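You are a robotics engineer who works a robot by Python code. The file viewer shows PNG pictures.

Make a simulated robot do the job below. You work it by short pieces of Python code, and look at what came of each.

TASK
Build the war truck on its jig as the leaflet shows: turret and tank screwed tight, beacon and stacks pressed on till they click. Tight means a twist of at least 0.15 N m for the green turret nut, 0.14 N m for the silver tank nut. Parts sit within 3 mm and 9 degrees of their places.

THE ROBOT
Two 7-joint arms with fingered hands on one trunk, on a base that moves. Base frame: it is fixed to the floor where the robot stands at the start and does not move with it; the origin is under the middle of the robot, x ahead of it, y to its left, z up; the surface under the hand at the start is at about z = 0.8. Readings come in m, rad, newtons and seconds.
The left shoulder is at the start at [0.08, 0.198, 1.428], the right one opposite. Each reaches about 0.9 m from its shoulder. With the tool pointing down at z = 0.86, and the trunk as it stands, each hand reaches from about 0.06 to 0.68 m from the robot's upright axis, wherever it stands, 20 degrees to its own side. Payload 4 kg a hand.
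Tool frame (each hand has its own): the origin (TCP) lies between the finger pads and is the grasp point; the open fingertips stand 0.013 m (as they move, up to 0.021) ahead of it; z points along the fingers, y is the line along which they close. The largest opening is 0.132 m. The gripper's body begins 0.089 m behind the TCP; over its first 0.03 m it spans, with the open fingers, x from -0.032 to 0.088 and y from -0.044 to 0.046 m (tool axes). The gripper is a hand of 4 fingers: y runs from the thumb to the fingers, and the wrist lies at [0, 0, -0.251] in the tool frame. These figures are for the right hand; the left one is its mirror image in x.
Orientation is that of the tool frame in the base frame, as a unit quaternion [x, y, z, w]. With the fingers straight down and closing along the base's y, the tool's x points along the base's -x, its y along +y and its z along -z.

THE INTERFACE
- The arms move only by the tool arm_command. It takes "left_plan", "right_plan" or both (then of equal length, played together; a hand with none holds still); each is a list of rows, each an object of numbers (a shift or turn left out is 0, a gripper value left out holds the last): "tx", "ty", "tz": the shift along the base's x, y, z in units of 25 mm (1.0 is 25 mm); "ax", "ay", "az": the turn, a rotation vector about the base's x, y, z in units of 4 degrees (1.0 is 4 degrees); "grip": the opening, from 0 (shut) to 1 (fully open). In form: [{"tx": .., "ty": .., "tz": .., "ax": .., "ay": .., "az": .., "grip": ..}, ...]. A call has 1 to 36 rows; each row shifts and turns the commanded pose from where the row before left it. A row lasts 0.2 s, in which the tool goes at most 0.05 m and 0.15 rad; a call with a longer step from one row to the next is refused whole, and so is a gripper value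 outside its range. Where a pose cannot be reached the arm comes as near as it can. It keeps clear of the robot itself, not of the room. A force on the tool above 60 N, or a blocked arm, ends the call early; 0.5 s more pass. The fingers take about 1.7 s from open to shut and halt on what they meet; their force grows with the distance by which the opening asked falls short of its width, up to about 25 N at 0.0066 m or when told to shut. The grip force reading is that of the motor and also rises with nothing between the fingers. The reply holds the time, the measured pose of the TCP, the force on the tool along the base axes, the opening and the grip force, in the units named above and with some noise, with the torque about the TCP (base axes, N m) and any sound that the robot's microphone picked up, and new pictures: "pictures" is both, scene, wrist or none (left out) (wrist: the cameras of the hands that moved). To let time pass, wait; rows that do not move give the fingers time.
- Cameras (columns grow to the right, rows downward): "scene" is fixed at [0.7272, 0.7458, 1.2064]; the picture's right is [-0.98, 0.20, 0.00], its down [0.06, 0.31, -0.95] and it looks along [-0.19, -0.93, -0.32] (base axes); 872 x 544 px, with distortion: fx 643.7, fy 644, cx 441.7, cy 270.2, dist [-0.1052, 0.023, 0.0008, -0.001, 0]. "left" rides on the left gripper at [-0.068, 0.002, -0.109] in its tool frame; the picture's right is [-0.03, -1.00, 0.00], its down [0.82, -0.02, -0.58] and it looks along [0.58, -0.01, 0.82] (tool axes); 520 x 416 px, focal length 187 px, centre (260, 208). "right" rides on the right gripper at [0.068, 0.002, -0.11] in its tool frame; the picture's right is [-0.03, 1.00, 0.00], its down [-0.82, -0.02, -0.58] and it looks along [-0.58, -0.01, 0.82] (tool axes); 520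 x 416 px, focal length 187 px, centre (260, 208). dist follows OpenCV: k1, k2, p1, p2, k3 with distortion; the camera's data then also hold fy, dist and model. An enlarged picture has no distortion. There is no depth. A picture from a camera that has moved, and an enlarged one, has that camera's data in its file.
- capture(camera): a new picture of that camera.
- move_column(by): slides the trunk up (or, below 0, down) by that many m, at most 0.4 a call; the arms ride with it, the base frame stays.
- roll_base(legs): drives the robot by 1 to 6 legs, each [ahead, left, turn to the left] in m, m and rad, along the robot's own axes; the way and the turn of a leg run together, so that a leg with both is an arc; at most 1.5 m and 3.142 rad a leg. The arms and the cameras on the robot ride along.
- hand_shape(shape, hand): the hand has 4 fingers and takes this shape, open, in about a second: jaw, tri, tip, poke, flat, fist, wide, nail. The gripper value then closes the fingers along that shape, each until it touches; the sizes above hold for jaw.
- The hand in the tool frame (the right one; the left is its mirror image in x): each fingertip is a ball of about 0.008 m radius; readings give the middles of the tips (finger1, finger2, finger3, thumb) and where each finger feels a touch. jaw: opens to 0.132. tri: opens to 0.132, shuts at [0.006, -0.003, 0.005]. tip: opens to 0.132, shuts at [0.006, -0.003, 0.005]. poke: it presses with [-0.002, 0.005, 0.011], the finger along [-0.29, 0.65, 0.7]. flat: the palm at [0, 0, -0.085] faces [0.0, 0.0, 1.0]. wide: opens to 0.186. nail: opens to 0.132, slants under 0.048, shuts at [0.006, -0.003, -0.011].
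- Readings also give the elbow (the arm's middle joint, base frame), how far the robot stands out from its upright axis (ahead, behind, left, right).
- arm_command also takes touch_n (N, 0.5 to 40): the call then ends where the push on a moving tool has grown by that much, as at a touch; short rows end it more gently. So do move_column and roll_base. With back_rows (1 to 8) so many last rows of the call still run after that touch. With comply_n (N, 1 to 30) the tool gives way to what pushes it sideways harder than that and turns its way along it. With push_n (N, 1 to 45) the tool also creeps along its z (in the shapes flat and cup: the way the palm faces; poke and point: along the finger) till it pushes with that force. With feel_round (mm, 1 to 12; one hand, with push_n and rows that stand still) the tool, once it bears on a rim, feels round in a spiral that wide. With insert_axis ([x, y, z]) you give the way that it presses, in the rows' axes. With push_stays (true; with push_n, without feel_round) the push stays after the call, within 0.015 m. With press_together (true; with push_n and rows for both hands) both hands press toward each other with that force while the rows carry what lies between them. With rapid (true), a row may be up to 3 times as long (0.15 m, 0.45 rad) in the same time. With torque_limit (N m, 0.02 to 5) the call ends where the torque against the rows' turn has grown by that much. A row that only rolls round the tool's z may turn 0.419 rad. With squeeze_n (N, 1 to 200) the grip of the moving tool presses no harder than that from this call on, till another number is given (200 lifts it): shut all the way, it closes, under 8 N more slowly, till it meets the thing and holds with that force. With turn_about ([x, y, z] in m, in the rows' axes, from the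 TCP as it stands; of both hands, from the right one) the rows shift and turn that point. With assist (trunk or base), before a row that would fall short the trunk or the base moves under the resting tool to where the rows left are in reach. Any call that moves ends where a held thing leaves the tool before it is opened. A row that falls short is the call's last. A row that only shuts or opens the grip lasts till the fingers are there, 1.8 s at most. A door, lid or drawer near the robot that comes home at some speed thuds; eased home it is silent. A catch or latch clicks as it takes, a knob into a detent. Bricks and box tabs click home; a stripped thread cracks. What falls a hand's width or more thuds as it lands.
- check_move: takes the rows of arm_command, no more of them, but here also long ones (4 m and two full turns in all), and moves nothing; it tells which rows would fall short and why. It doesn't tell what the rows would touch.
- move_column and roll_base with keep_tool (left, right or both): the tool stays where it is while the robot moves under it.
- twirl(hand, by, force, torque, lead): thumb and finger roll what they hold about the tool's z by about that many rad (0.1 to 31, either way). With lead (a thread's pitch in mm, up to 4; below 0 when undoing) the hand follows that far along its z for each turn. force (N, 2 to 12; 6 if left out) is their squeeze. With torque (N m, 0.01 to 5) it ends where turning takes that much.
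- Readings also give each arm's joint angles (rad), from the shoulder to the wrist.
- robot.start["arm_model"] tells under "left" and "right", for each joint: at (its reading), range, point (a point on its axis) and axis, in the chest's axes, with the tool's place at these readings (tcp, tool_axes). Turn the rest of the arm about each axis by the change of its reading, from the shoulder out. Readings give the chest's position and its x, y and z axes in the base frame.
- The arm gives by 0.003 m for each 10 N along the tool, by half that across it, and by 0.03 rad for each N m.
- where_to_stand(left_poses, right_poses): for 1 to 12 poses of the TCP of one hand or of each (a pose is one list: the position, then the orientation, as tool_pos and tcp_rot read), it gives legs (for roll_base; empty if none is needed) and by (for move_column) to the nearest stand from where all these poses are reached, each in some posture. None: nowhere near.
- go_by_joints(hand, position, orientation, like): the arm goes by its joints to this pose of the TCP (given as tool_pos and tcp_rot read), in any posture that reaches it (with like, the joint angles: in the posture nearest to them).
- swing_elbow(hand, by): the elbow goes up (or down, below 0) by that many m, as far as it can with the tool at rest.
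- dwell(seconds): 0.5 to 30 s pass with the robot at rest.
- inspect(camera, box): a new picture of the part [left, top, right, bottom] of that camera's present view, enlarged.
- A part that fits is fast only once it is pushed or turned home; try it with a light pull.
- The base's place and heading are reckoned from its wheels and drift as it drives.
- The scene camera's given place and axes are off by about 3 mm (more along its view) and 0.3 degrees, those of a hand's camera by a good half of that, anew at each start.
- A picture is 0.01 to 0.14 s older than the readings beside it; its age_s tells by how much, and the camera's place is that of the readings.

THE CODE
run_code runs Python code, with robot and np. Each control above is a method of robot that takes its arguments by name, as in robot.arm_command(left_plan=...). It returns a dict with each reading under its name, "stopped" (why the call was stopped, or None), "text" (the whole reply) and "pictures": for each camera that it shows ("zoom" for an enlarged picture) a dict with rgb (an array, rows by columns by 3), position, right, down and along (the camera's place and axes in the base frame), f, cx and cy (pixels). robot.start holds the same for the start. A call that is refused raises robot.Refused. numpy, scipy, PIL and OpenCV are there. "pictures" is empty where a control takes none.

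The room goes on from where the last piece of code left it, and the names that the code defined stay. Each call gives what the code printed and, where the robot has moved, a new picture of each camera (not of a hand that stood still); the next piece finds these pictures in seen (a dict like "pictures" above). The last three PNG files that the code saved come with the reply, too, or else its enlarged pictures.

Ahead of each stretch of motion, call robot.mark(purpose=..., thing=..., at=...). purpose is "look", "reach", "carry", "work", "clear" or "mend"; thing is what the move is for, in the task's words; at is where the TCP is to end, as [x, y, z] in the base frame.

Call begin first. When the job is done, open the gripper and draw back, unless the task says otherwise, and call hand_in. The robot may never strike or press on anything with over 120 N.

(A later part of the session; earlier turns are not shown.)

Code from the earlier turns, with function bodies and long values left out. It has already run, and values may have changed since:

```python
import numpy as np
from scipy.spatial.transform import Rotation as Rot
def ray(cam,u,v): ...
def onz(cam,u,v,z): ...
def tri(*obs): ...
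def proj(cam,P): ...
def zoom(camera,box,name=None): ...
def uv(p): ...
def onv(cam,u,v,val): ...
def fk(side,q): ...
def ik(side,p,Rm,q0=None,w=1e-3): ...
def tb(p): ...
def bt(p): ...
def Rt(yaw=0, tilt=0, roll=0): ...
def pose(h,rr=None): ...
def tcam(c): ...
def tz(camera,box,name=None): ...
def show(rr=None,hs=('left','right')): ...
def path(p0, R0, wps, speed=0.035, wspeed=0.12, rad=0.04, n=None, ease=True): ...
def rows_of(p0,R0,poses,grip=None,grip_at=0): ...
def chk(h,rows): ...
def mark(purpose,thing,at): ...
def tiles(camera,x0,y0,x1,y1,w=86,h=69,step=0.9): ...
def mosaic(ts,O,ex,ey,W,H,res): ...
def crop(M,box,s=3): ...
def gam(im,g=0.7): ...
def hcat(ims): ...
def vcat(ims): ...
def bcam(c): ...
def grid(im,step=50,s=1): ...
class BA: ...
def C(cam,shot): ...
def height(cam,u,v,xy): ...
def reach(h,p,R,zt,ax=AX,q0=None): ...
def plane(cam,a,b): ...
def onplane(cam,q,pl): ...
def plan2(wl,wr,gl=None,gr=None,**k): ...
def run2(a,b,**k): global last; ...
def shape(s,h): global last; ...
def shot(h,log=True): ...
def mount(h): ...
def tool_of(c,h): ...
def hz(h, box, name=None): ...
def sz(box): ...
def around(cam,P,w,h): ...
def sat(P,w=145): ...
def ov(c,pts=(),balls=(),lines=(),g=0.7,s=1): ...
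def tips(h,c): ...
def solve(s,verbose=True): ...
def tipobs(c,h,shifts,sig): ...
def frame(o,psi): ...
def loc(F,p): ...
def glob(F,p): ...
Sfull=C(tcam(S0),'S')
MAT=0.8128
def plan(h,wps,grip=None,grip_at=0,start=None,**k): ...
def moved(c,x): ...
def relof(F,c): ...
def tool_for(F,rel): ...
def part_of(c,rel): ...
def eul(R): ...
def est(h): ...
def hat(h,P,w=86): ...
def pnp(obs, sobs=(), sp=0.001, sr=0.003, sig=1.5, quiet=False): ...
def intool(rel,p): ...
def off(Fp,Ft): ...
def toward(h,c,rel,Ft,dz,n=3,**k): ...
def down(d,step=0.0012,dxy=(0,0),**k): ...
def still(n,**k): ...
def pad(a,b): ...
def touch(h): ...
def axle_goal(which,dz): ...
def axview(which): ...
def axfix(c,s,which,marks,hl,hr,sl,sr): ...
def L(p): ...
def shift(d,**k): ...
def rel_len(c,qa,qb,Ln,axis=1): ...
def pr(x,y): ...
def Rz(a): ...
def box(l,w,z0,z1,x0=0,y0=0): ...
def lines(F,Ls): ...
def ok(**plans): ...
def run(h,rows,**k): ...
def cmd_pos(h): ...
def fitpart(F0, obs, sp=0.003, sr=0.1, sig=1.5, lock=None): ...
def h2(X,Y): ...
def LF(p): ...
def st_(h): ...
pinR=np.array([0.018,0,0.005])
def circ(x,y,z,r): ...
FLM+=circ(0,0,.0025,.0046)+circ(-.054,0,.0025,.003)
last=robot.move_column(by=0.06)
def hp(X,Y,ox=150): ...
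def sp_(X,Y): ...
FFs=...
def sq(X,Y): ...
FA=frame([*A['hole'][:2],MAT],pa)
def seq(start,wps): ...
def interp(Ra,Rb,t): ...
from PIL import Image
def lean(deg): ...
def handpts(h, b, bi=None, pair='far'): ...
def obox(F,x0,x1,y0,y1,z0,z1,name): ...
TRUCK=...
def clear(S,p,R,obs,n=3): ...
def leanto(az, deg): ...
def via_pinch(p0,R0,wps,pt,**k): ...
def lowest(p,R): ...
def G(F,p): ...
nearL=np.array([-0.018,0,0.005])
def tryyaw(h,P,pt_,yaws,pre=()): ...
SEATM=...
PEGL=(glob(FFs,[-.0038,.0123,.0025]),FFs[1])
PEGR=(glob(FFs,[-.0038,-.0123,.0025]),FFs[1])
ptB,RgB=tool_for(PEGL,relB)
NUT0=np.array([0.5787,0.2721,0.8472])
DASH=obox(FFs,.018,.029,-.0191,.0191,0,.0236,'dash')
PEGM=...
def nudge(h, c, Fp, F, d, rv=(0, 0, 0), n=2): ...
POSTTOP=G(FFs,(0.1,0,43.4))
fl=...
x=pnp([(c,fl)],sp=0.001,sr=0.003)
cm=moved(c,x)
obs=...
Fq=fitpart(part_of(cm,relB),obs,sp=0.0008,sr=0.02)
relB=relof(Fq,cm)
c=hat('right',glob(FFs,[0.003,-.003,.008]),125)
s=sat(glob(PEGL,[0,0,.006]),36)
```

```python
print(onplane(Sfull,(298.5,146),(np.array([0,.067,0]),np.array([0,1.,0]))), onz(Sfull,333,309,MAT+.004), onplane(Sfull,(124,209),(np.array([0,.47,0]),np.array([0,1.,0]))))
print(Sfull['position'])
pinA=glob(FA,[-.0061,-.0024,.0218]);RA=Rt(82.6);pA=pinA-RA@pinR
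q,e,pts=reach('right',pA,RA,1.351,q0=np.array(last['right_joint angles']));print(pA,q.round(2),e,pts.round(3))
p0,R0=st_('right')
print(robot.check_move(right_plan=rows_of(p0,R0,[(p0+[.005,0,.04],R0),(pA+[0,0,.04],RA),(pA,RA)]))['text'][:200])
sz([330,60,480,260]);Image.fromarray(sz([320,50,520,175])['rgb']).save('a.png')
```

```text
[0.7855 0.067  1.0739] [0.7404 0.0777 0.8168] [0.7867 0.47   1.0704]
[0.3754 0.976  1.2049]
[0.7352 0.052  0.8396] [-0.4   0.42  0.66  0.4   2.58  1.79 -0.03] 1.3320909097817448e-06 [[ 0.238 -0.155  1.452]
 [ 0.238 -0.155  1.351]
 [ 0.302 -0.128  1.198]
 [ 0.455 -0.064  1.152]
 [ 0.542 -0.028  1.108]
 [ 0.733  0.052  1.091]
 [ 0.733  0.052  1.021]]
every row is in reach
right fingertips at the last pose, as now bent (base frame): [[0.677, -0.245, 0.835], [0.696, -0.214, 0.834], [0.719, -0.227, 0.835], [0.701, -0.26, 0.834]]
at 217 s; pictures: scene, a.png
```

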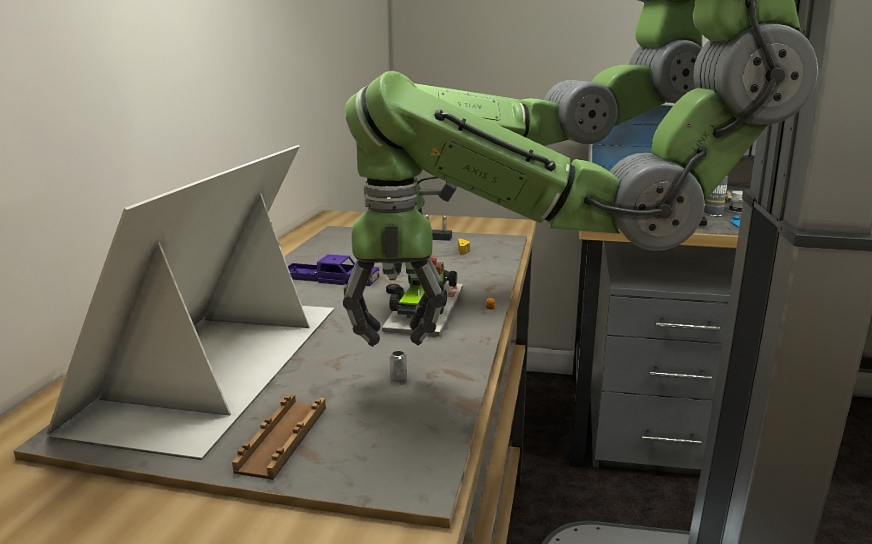

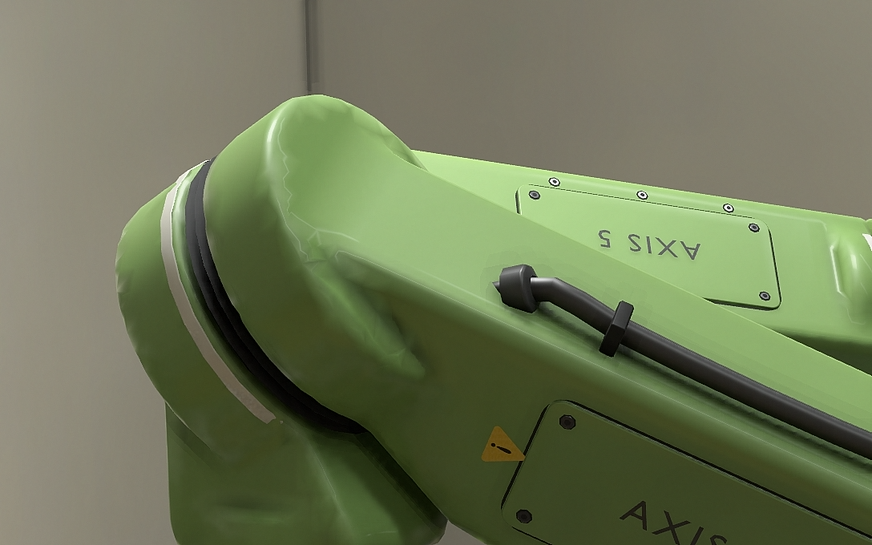

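```python
RA=leanto(262.6,7);c=hat('right',p0,100);R0=c['tR'];pp=p0+R0@pinR
wps=[(pp+[0.003,0,0.012],R0),(pp+[0.022,0,0.034],Rt(10)),(np.array([0.70,0.035,0.895]),leanto(250,6)),(pinA+[0,0,0.035],RA),(pinA+[0,0,0.013],RA)]
poses=via_pinch(p0,R0,wps,pinR,speed=0.016,wspeed=0.13,rad=0.012)
SB_=obox(PEGL,-.0085,-.0037,-.0061,.0061,0,.0258,'seatB');Sa=handpts('right',0.014)
print(len(poses),[clear(Sa,p,R,TRUCK+[DASH,SB_],1)[0][:2] for p,R in poses])
mark('reach','seat',pinA-RA@pinR)
run('right',rows_of(p0,R0,poses,grip=0.12,grip_at=5));touch('right')
c=hat('right',glob(FA,[-.004,0,.018]),90)
s=sat(glob(FA,[0,0,.018]),100)
hcat([ov(c,s=2,balls=[(t,.008) for t in tips('right',c)],lines=lines(FA,SEATM)),ov(s,balls=[(t,.008) for t in tips('right',c)],lines=lines(FA,SEATM))]).save('a.png')
print(loc(FA,c['tp']+c['tR']@pinR))
```

```text
16 [(np.float64(1.0), 'post'), (np.float64(5.8), 'post'), (np.float64(18.3), 'post'), (np.float64(25.5), 'seatB'), (np.float64(29.2), 'seatB'), (np.float64(32.5), 'seatB'), (np.float64(36.2), 'seatB'), (np.float64(38.7), 'wheel'), (np.float64(41.5), 'seatB'), (np.float64(45.0), 'wheel'), (np.float64(48.1), 'wheel'), (np.float64(51.3), 'wheel'), (np.float64(57.4), 'wheel'), (np.float64(61.0), 'wheel'), (np.float64(57.7), 'wheel'), (np.float64(56.1), 'wheel')]
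t 221.0 stopped: None
right [0.7346 0.051  0.8554] yaw,pitch,roll [82.2 -1.   6.8] F [-0.3  0.5  0.3] M [0.01 0.02 0.02] w 0.0175 gf 0.1 q [-0.35  0.28  0.82  0.44  2.69  1.79 -0.07]
["right joints allow a turn about the tool's z of: [3.142, -2.967]"]
[[0.0184, 0.0156, 0.0052], [-0.0183, 0.015, 0.0053], [-0.0176, -0.0151, 0.0047], [0.0191, -0.0157, 0.0049]] []
[-0.0054 -0.0027  0.0349]
at 221 s; pictures: scene, right, a.png
```

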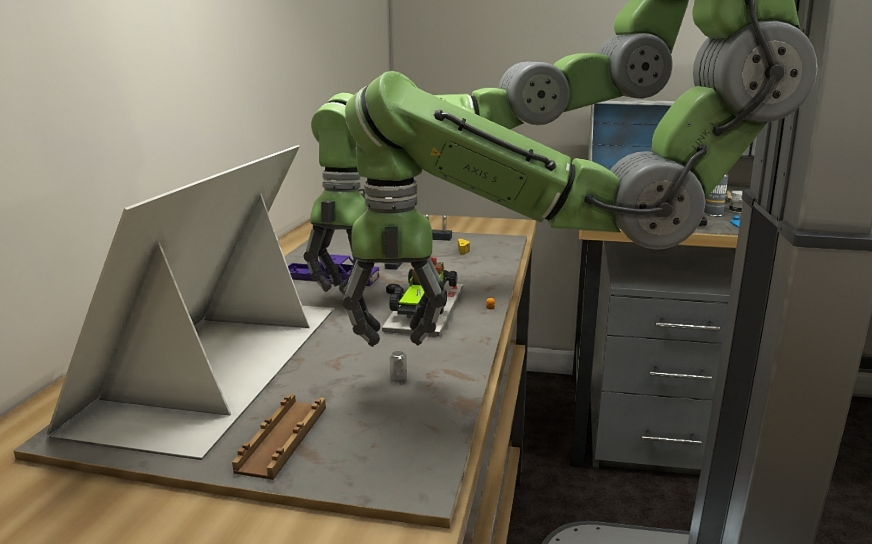

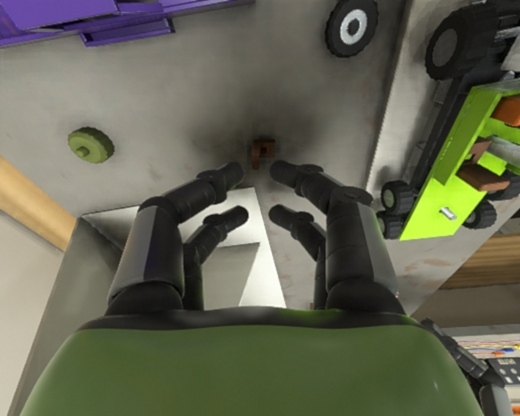

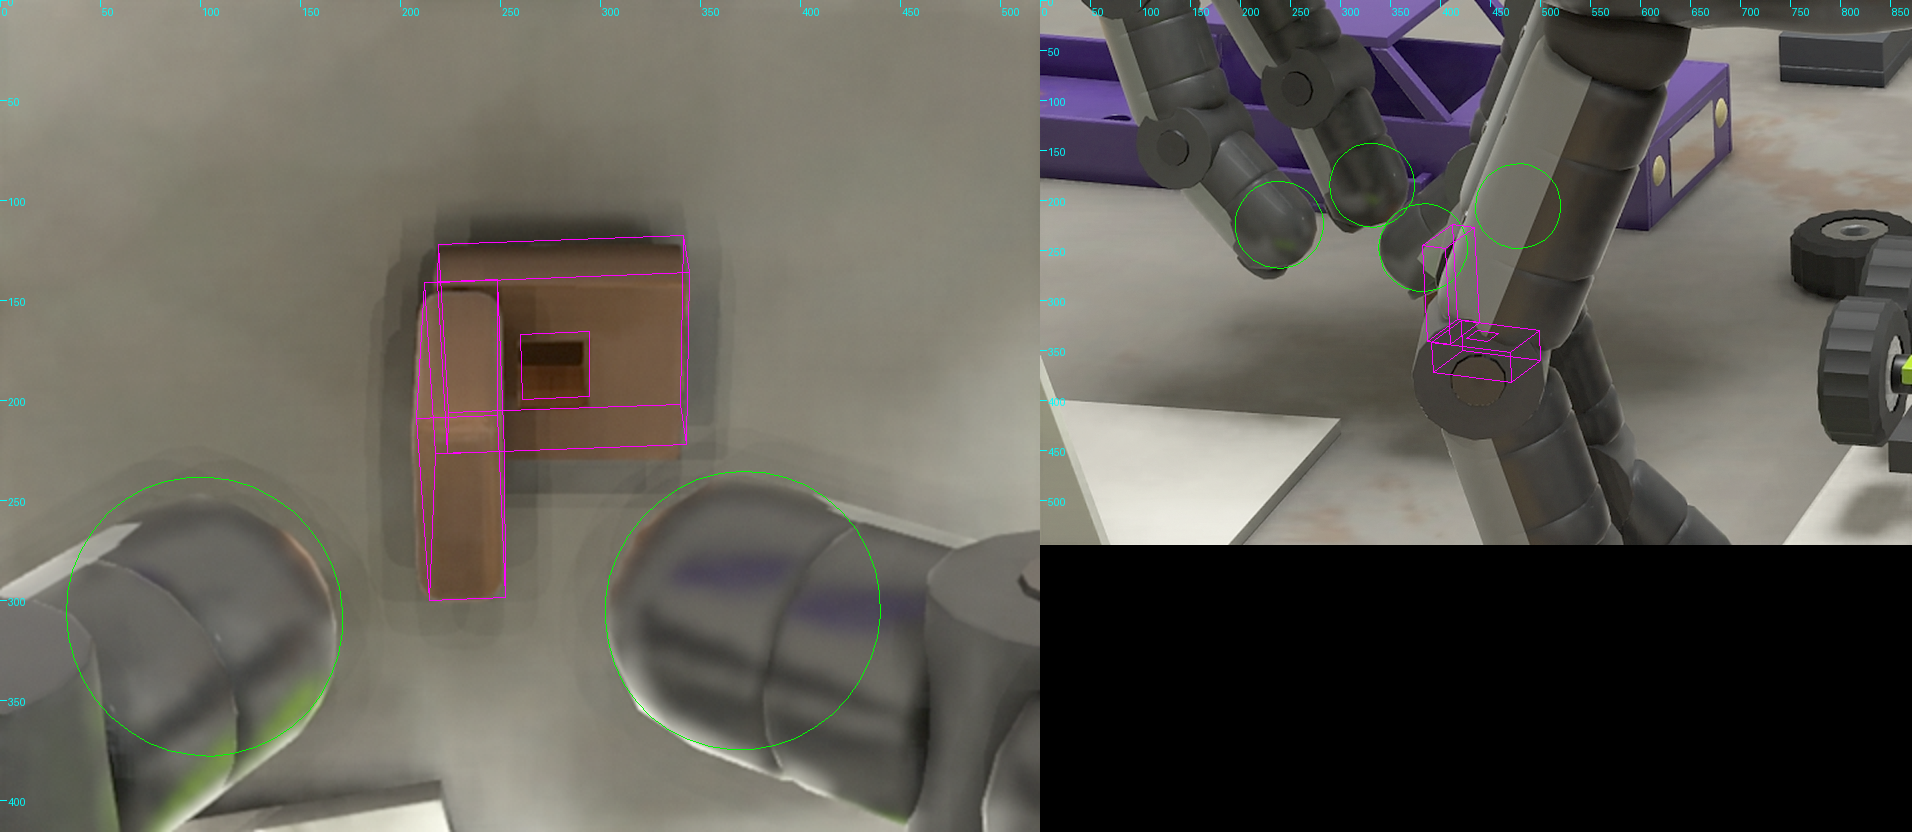

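```python
obs=[(c,(8.95,6.1,6.2),None,(342.5,141.5)),(c,(8.95,-6.1,6.2),None,(340,228.5)),(c,(2.3,2.3,6.2),None,(292,170.5)),(c,(-2.3,2.3,6.2),None,(259,171)),(c,(2.3,-2.3,6.2),None,(293,202.5)),(c,(-3.7,-6.1,25.8),(-8.5,-6.1,25.8),(230,301)),(c,(-3.7,6.1,25.8),(-3.7,-6.1,25.8),(251,270)),(c,(-8.5,6.1,25.8),(-8.5,-6.1,25.8),(208,270))]
FA2=fitpart(FA,obs,sp=[.002,.002,.0003],sr=[.003,.003,.05]);off(FA2,FA)
l=loc(FA2,c['tp']+c['tR']@pinR);print(l)
d=FA2[1]@(np.array([-.0061,-.0024,.0218])-l)
yawerr=np.degrees(Rot.from_matrix(FA2[1]@FA[1].T).as_rotvec()[2])+0.3
rows=[shift([d[0],d[1],-0.002],az=yawerr/4*0)]+down(-d[2]-0.002,0.003)
run('right',rows,touch_n=2.5);touch('right')
c=hat('right',glob(FA,[-.004,0,.018]),90)
ov(c,s=2,balls=[(t,.008) for t in tips('right',c)],lines=lines(FA2,SEATM)).save('a.png')
print(loc(FA2,c['tp']+c['tR']@pinR))
```

```text
fit res [ 1.   0.3 -0.2 -1.1  0.7 -0.2 -0.6 -0.2 -0.6 -0.   1.2 -2.3  1.7]
part vs place: mm [-0.31 -0.55 -0.02] deg [-0.03 -0.   -1.34]
[-0.005  -0.0023  0.0349]
t 222.5 stopped: None
right [0.7356 0.0512 0.8412] yaw,pitch,roll [82.2 -1.   6.8] F [0.1 0.2 0.3] M [ 0.    0.   -0.03] w 0.0175 gf 0.1 q [-0.35  0.3   0.78  0.43  2.71  1.75 -0.06]
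["right joints allow a turn about the tool's z of: [3.142, -2.967]"]
[[0.0184, 0.0156, 0.0052], [-0.0183, 0.015, 0.0053], [-0.0176, -0.0151, 0.0047], [0.0191, -0.0157, 0.0049]] []
[-0.0063 -0.0024  0.0212]
at 222 s; pictures: scene, right, a.png
```

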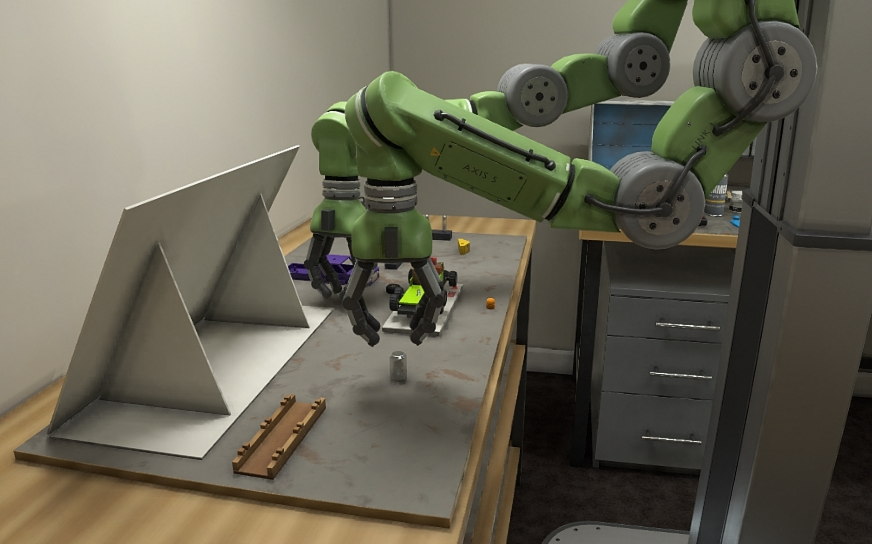

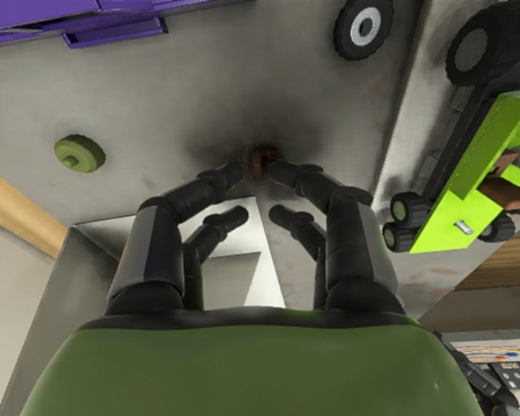

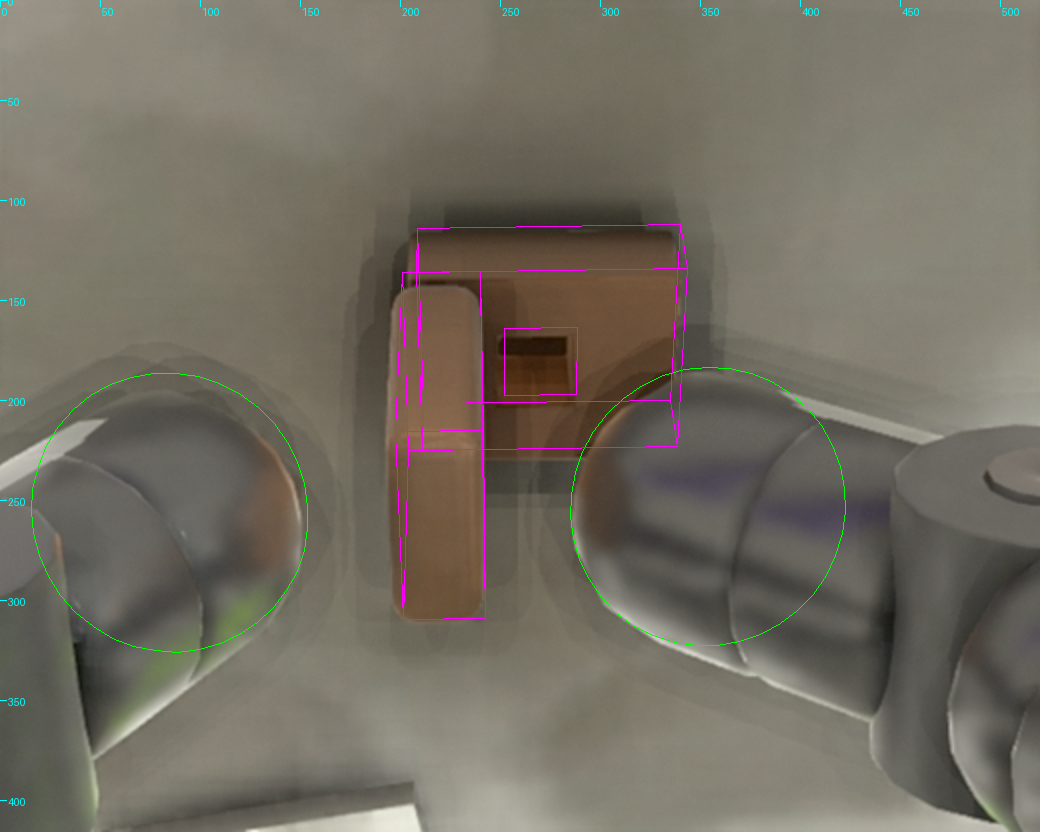

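```python
run('right',[dict(grip=0.0)],squeeze_n=8);touch('right')
cA=hat('right',glob(FA,[-.003,0,.014]),70)
cn=hat('left',NUT0+[0,0,-.012],70)
sn=sat(NUT0+[0,0,-.015],70)
def cyl(p,r,z0,z1): return circ(p[0],p[1],z0,r)+circ(p[0],p[1],z1,r)
ov(cA,s=2,g=0.5,lines=lines(FA2,SEATM)).save('a.png')
hcat([ov(cn,s=2,lines=cyl(NUT0,.0109,MAT,.8445)),ov(sn,lines=cyl(NUT0,.0109,MAT,.8445))]).save('b.png')
print(cn['tp']+cn['tR']@nearL-NUT0)
```

```text
t 223.8 stopped: None
right [0.7357 0.0511 0.8413] yaw,pitch,roll [82.2 -1.   6.8] F [0.2 0.6 0.2] M [ 0.    0.   -0.01] w 0.0018 gf 8.3 q [-0.35  0.3   0.78  0.43  2.71  1.75 -0.06]
["right joints allow a turn about the tool's z of: [3.142, -2.967]"]
[[0.0177, 0.0073, 0.0047], [-0.0186, 0.0053, 0.0052], [-0.0184, -0.0077, 0.0047], [0.0199, -0.0112, 0.0056]] ['right_touch: [[0.0185, 0.0021, 0.0049], -, -, [0.0183, -0.0045, 0.0048]]']
[0.0007 0.0017 0.0392]
at 224 s; pictures: scene, right, a.png, b.png
```

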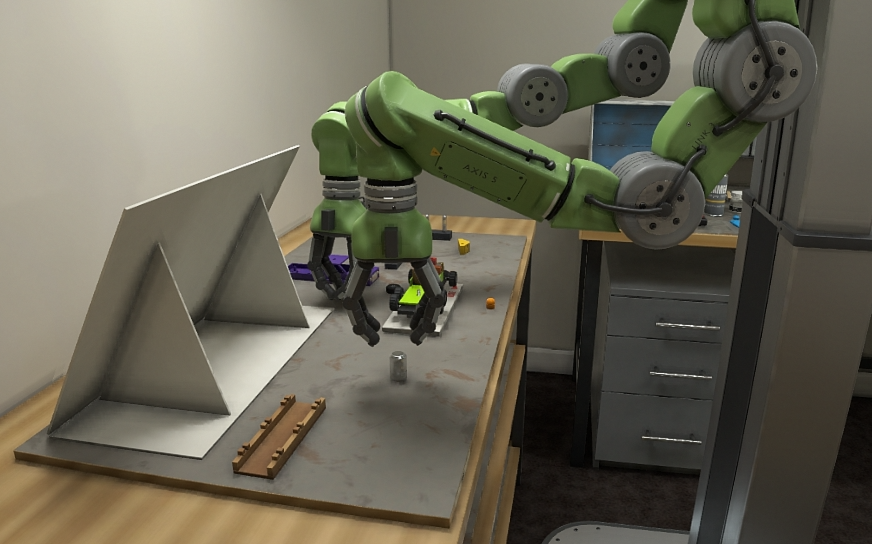

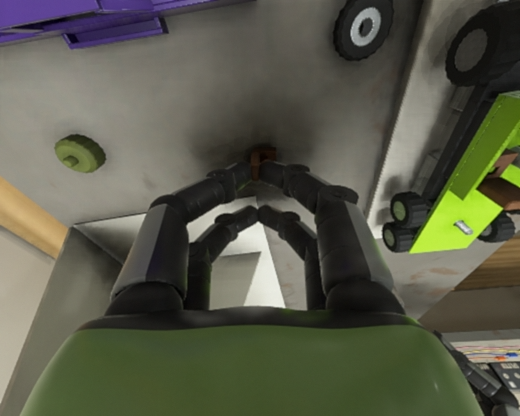

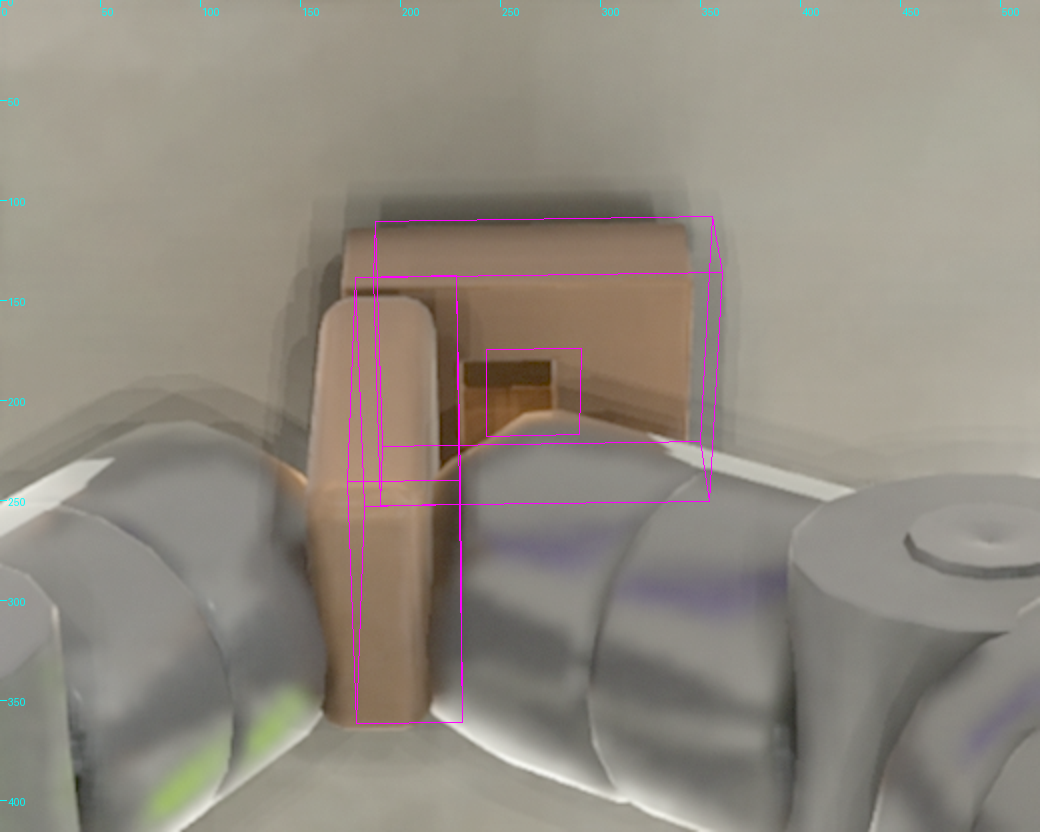

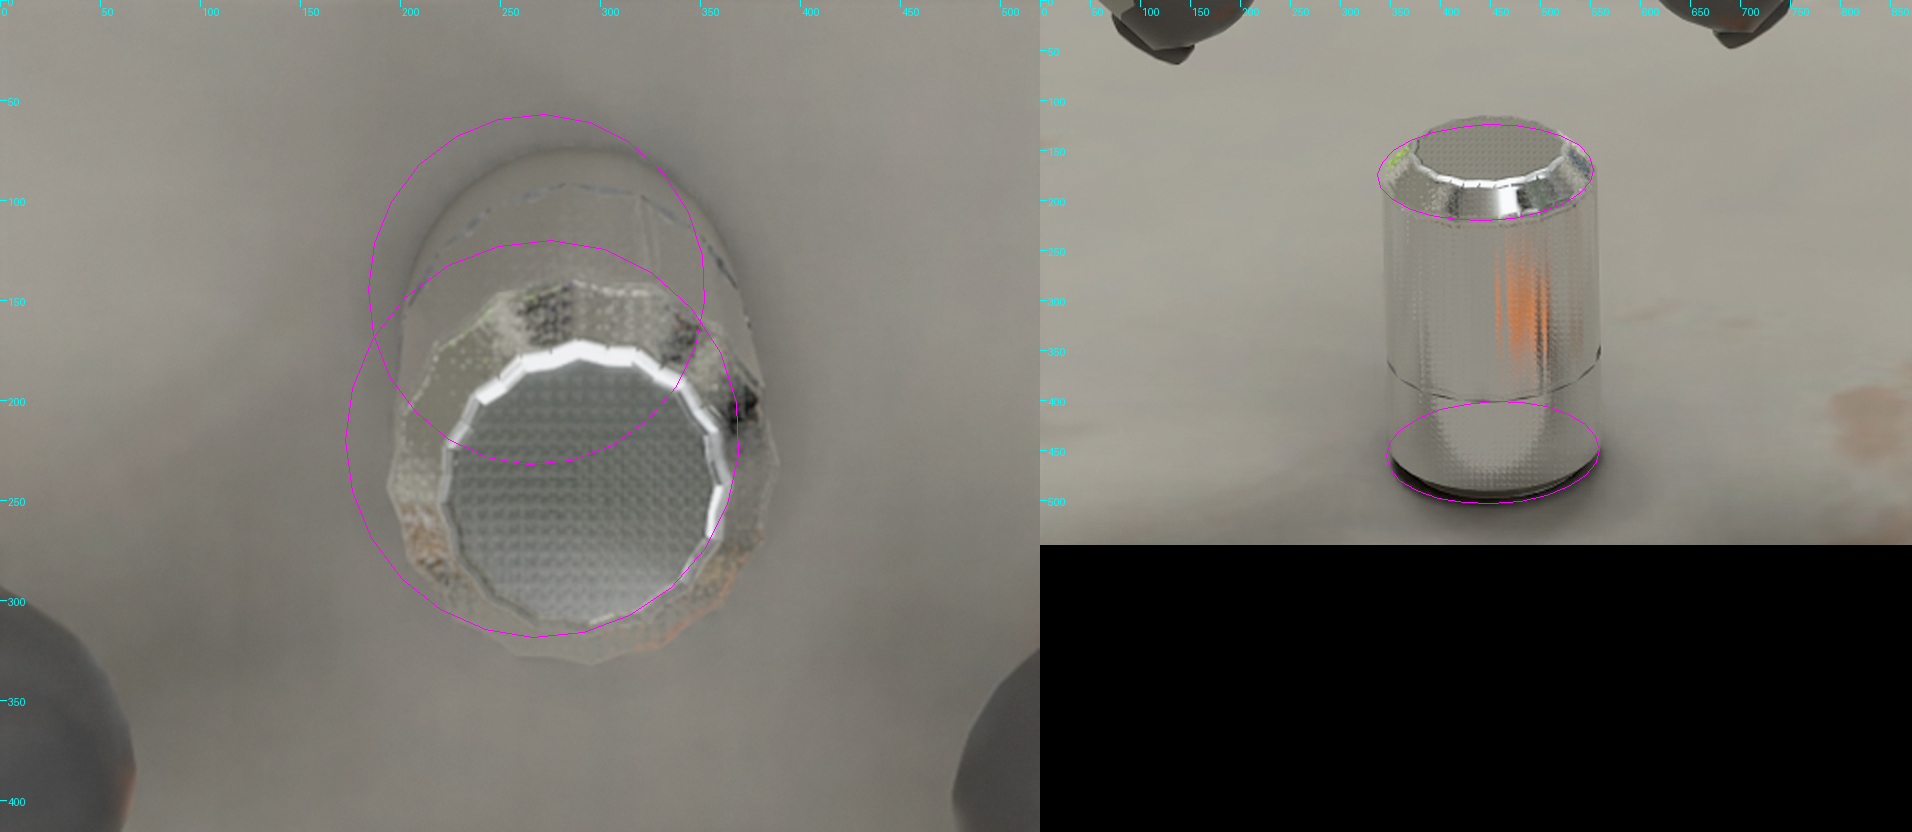

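```python
obs=[(cA,(8.95,6.1,6.2),None,(346.5,141)),(cA,(-7.65,6.1,6.2),None,(171,144.5)),(cA,(8.95,6.1,0),None,(342,111.5)),(cA,(-7.65,6.1,0),None,(172.5,114.5)),(cA,(2.3,2.3,6.2),None,(277,179.5)),(cA,(-2.3,2.3,6.2),None,(230.5,180.5)),(cA,(-3.7,-6.1,25.8),(-8.5,-6.1,25.8),(188,364)),(cA,(-3.7,6.1,25.8),(-3.7,-6.1,25.8),(218,250)),(cA,(-8.5,6.1,25.8),(-8.5,-6.1,25.8),(155,250))]
FA3=fitpart(FA2,obs,sp=[.002,.002,.0004],sr=[.02,.02,.05]);off(FA3,FA2);relA=relof(FA3,cA);print(loc(FA3,cA['tp']+cA['tR']@pinR))
nutc=onz(cn,291,236,.844);print(nutc)
d=np.r_[nutc[:2],MAT+.0285]-(cn['tp']+cn['tR']@nearL);print(d)
p0=cn['tp'];R0=cn['tR']
mark('reach','tank nut',p0+d)
run('left',rows_of(p0,R0,path(p0,R0,[(p0+[d[0],d[1],-0.02],R0),(p0+d,R0)],speed=0.011,rad=0.01)));touch('left')
cn=hat('left',NUT0+[0,0,-.008],90)
sn=sat(NUT0+[0,0,-.012],100)
hcat([ov(cn,s=2,balls=[(t,.008) for t in tips('left',cn)],lines=cyl(nutc,.0107,MAT,.844)),ov(sn,balls=[(t,.008) for t in tips('left',cn)],lines=cyl(NUT0,.0107,MAT,.844))]).save('b.png')
print(cn['tp']+cn['tR']@nearL-nutc)
```

```text
fit res [ 0.  -0.9  1.4 -1.1 -0.2  1.2  1.1  1.4 -0.7 -0.9 -1.5 -1.   1.6 -3.4  3.2]
part vs place: mm [-1.39 -0.46  0.07] deg [-0.34  0.15  0.23]
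[-0.005  -0.002   0.0212]
[0.5761 0.2729 0.844 ]
[-0.0033 -0.0009 -0.0451]
t 226.1 stopped: None
left [0.5687 0.2896 0.8484] yaw,pitch,roll [-74.6   0.2  -0.1] F [ 0.2 -0.1  0.4] M [ 0.03  0.03 -0.01] w 0.0339 gf 0.0 q [ 0.16 -0.28  0.53  1.64  2.22  2.42  2.33]
["left joints allow a turn about the tool's z of: [5.411, -0.698]"]
[[-0.0184, 0.0256, 0.0053], [0.0183, 0.0265, 0.0053], [0.0179, -0.0263, 0.0051], [-0.0177, -0.0253, 0.0063]] []
[-0.002   0.     -0.0008]
at 226 s; pictures: scene, left, b.png
```

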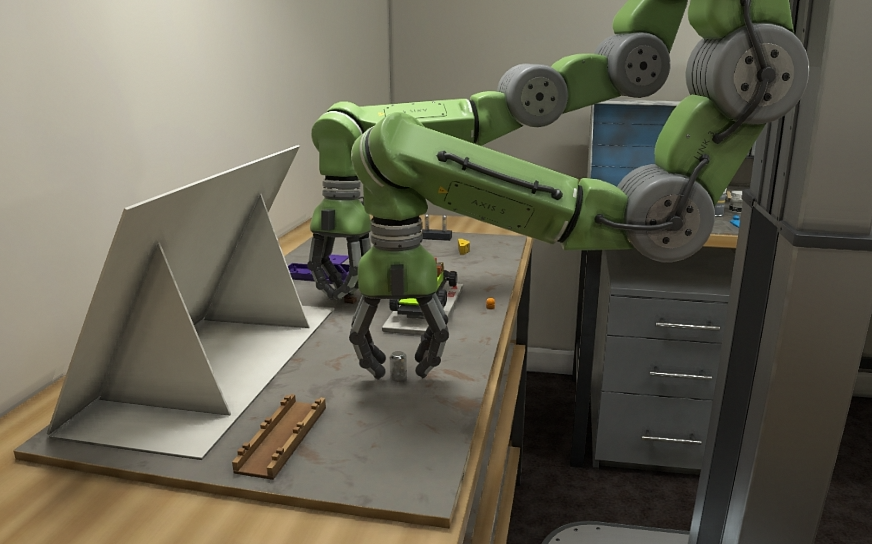

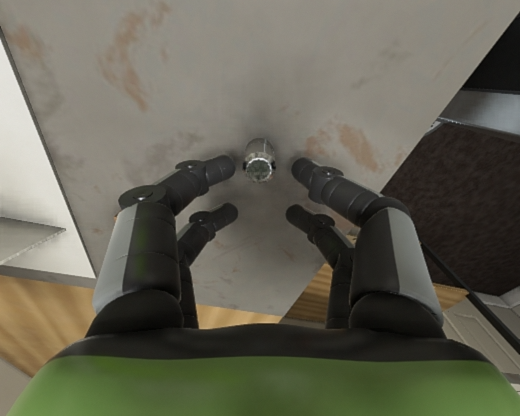

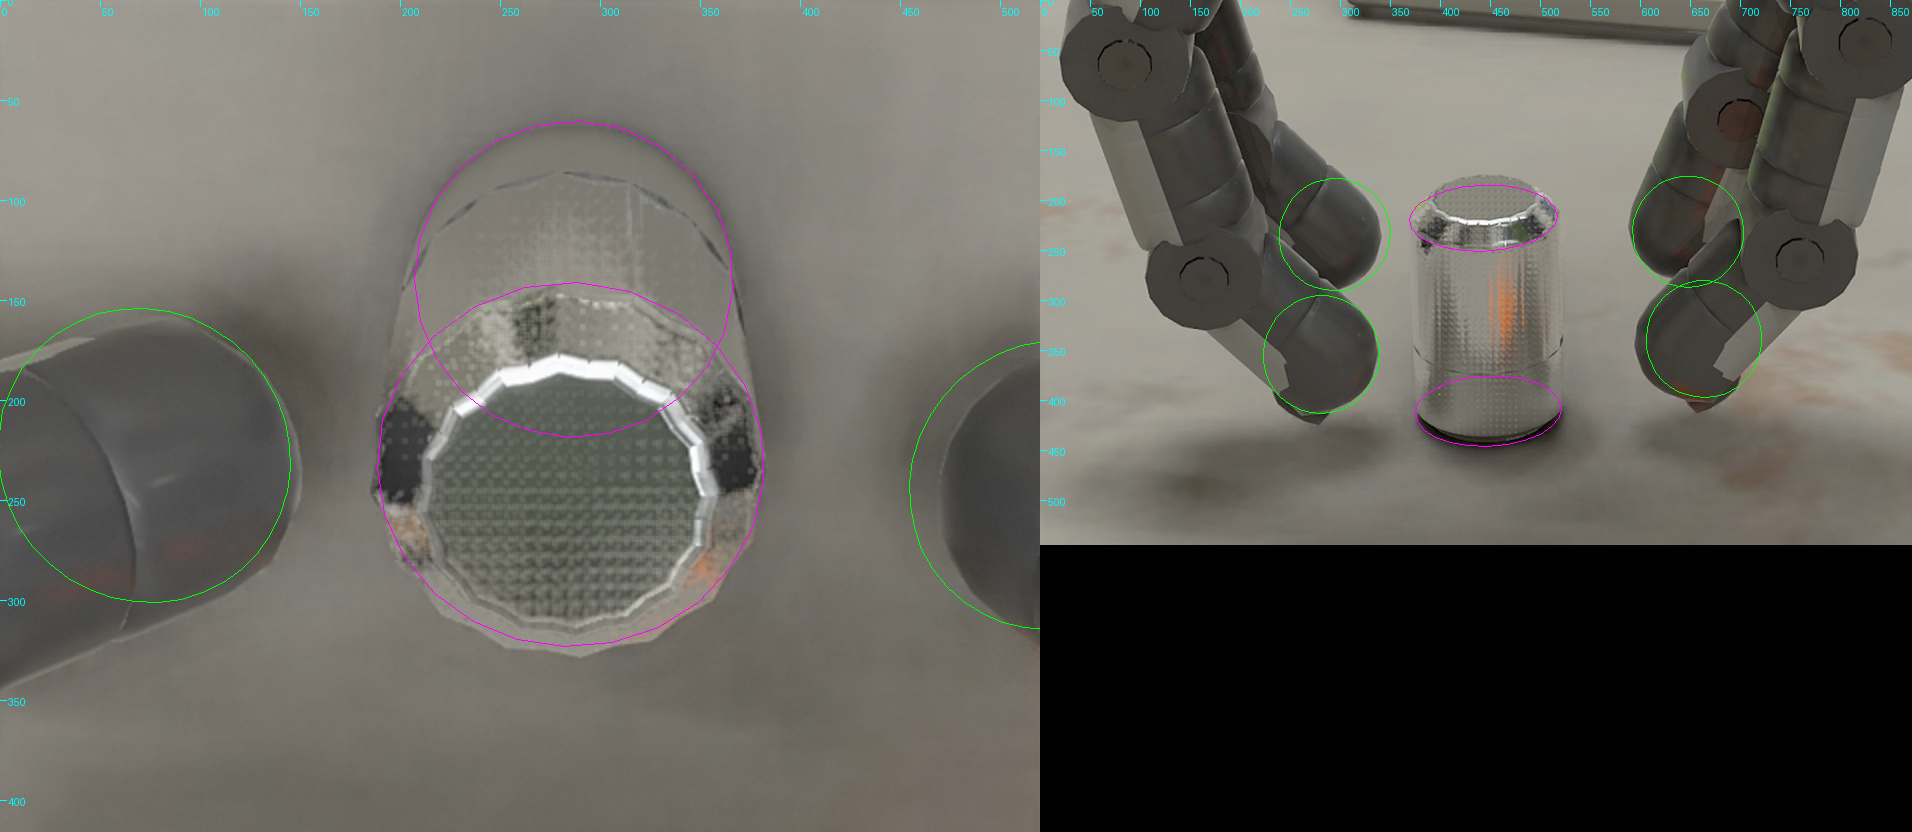

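```python
d=cn['tR']@np.array([0.0003,0.0026,0.0016])
run('left',[shift(d),dict(tx=0.0),dict(grip=0.10)],squeeze_n=10);touch('left')
cn=hat('left',NUT0+[0,0,-.008],90)
sn=sat(NUT0+[0,0,-.012],100)
hcat([ov(cn,s=2,balls=[(t,.008) for t in tips('left',cn)],lines=cyl(nutc,.0107,MAT,.844)),ov(sn,balls=[(t,.008) for t in tips('left',cn)],lines=cyl(NUT0,.0107,MAT,.844))]).save('b.png')
print(cn['tp']+cn['tR']@nearL-nutc)
```

```text
t 227.9 stopped: None
left [0.5711 0.2913 0.8464] yaw,pitch,roll [-74.6   0.2  -0.1] F [-0.6  0.6  0.3] M [0.03 0.01 0.03] w 0.0154 gf 9.8 q [ 0.16 -0.27  0.52  1.63  2.22  2.41  2.33]
["left joints allow a turn about the tool's z of: [5.411, -0.698]"]
[[-0.0177, 0.0168, 0.0054], [0.0178, 0.0061, 0.0011], [0.0184, -0.006, 0.0015], [-0.0184, -0.016, 0.005]] ['left_touch: [[-0.0184, 0.0101, 0.005], -, -, [-0.0187, -0.0105, 0.0051]]']
[ 0.0006  0.0015 -0.003 ]
at 228 s; pictures: scene, left, b.png
```

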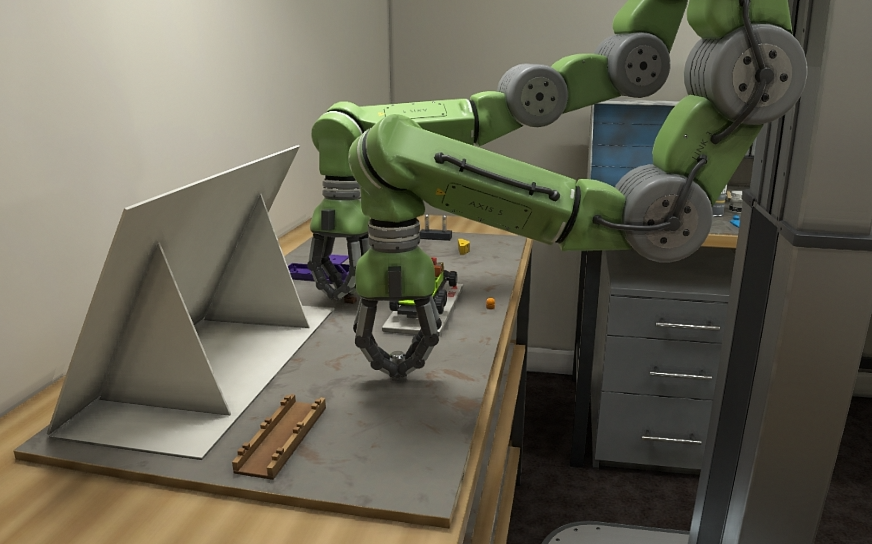

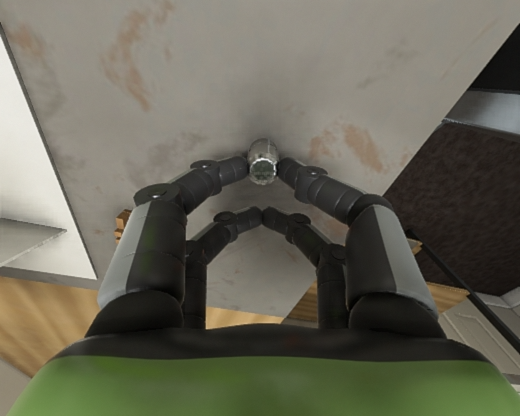

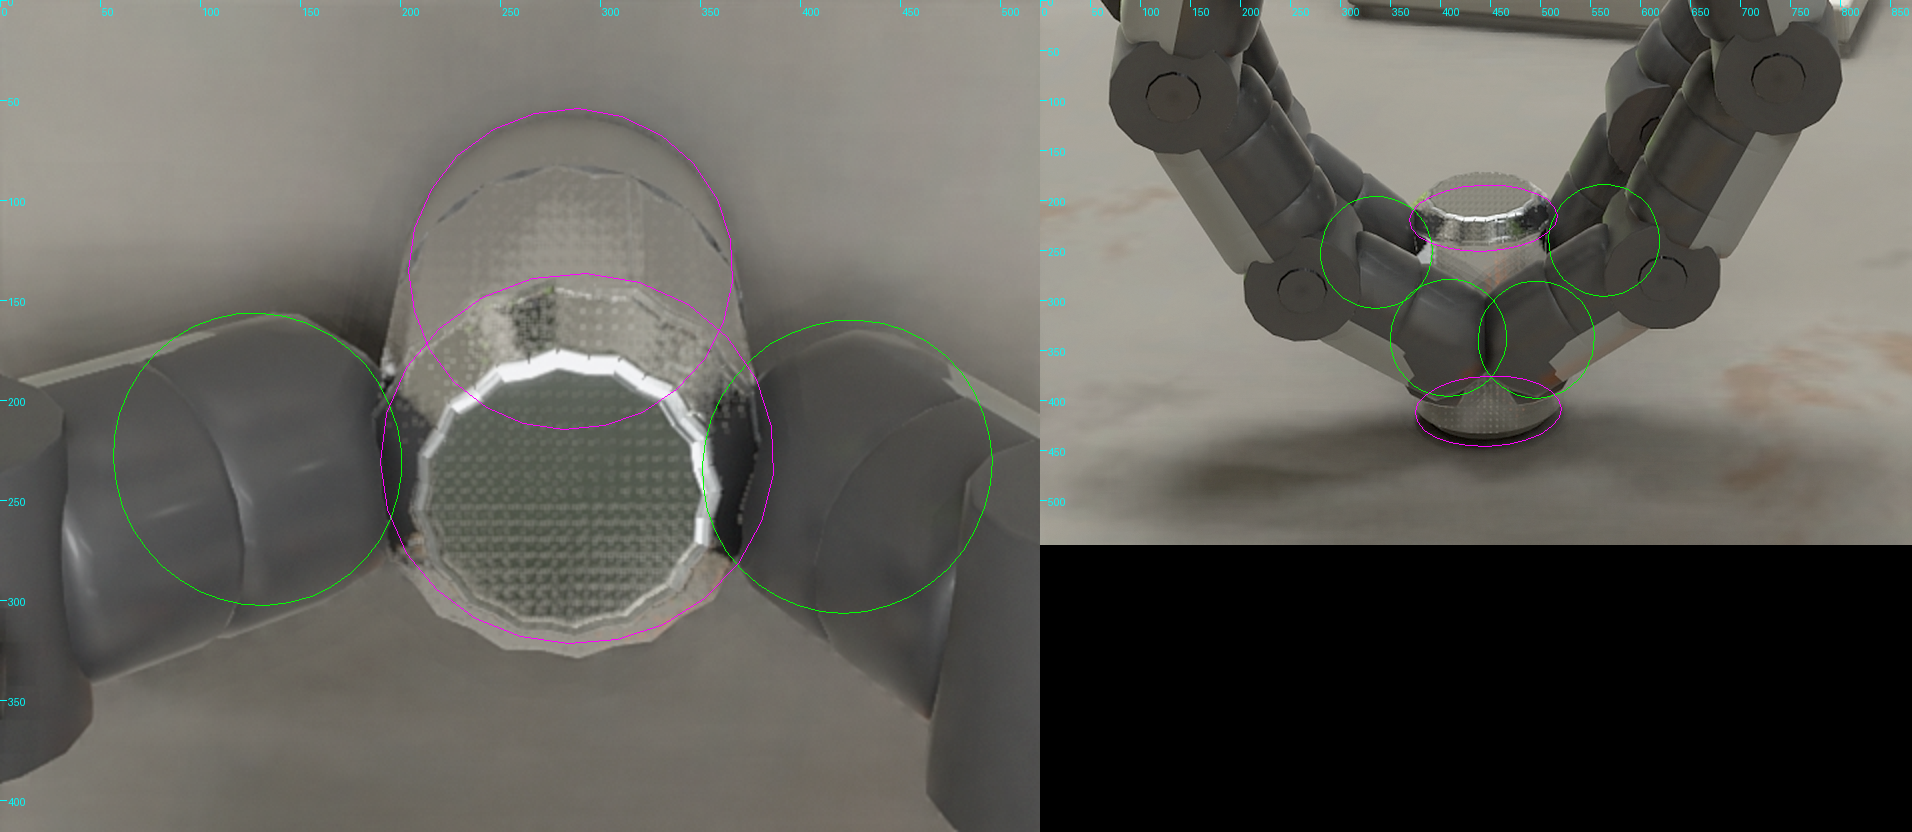

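```python
nb=onz(cn,281,234,.844);relN=relof((np.r_[nb[:2],MAT],np.eye(3)),cn);print(relN[0])
pl0,Rl0=cmd_pos('left'),cn['tR'];pr0,Rr0=cmd_pos('right'),cA['tR']
a=rows_of(pl0,Rl0,path(pl0,Rl0,[(pl0+[0,0,0.05],Rl0),(np.array([0.665,0.235,0.925]),Rl0)],speed=0.014,rad=0.025))
ptA,RgA=tool_for(PEGR,relA);print(ptA,eul(RgA));pp=pr0+Rr0@pinR;ph=ptA+RgA@pinR
wps=[(pp+[0,0,0.035],Rr0),(np.array([0.675,0.03,0.935]),leanto(290,6)),(ph+[0.004,0,0.062],leanto(350,7)),(ph+[-0.002,0,0.04],RgA),(ph+[-0.0003,0,0.0125],RgA)]
pb=via_pinch(pr0,Rr0,wps,pinR,speed=0.02,wspeed=0.13,rad=0.015)
Sb=handpts('right',0.009,0.006,'near')+[(intool(relA,[x_,y_,.003]),.003) for x_ in(-.005,.006) for y_ in(-.003,.003)]
TR2=[o for o in TRUCK if o[3]!='cabwalls']+[DASH,SB_]
print(len(a),len(pb),[clear(Sb,p,R,TR2,1)[0][:2] for p,R in pb],clear(Sb,ptA,RgA,TR2,3))
b=rows_of(pr0,Rr0,pb);a,b=pad(a,b)
if ok(left_plan=a,right_plan=b):
    mark('carry','seat',ptA)
    run2(a,b);touch('right');touch('left')
    c=hat('right',glob(FFs,[0.003,.003,.010]),125);Fp=part_of(c,relA);off(Fp,PEGR)
    s=sat(glob(PEGR,[0,.005,.012]),70)
    ov(c,s=3,g=0.6,lines=lines(Fp,SEATM)+lines(FFs,PEGM+FLM[1:2])).save('a.png');ov(s,g=0.6,s=2,lines=lines(Fp,SEATM)+lines(FFs,PEGM+FLM[1:2])).save('b.png')
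```

```text
[-0.0193 -0.      0.0332]
[0.5657 0.0415 0.8835] [-177.61    6.53   -0.35]
14 19 [(np.float64(59.3), 'wheel'), (np.float64(63.9), 'wheel'), (np.float64(66.7), 'wheel'), (np.float64(62.6), 'wheel'), (np.float64(60.5), 'wheel'), (np.float64(58.5), 'wheel'), (np.float64(59.1), 'seatB'), (np.float64(52.7), 'seatB'), (np.float64(45.3), 'post'), (np.float64(36.7), 'post'), (np.float64(29.2), 'post'), (np.float64(23.4), 'post'), (np.float64(20.5), 'post'), (np.float64(20.6), 'post'), (np.float64(18.8), 'post'), (np.float64(11.6), 'post'), (np.float64(3.5), 'post'), (np.float64(1.5), 'post'), (np.float64(0.6), 'post')] [(np.float64(-0.0), 'floor', [25.0, 0.0, 23.0]), (np.float64(0.4), 'post', [18.0, 16.0, -1.0]), (np.float64(1.5), 'dash', [18.0, 21.0, -5.0])]
t 232.2 stopped: None
left [0.6649 0.2361 0.9272] yaw,pitch,roll [-74.6   0.2  -0.1] F [ 0.6  0.  -0.6] M [ 0.01 -0.01 -0.01] w 0.0147 gf 4.9 q [-0.01 -0.07  0.82  1.24  2.03  2.65  2.31]
right [0.5657 0.0418 0.8981] yaw,pitch,roll [-177.6    6.6   -0.4] F [0.3 0.  0.5] M [ 0.   -0.01 -0.01] w 0.001 gf 7.6 q [-0.52 -0.39  1.38  0.74  2.34  2.32 -1.93]
["left joints allow a turn about the tool's z of: [5.585, -0.873]", "right joints allow a turn about the tool's z of: [5.236, -1.047]"]
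[[0.0186, 0.0078, 0.0051], [-0.0186, 0.0053, 0.0052], [-0.0175, -0.0058, 0.0034], [0.019, -0.0087, 0.0045]] ['right_touch: [[0.017, 0.0025, 0.0045], -, -, [0.0181, -0.003, 0.0052]]']
[[-0.0179, 0.0171, 0.0058], [0.0181, 0.011, 0.0028], [0.0186, -0.0102, 0.0042], [-0.018, -0.0166, 0.0066]] ['left_touch: [[-0.019, 0.0107, 0.0061], -, -, [-0.019, -0.011, 0.0059]]']
part vs place: mm [-0.82 -0.3  13.92] deg [-0.05 -0.03  0.01]
at 232 s; pictures: scene, right, left, a.png, b.png
```

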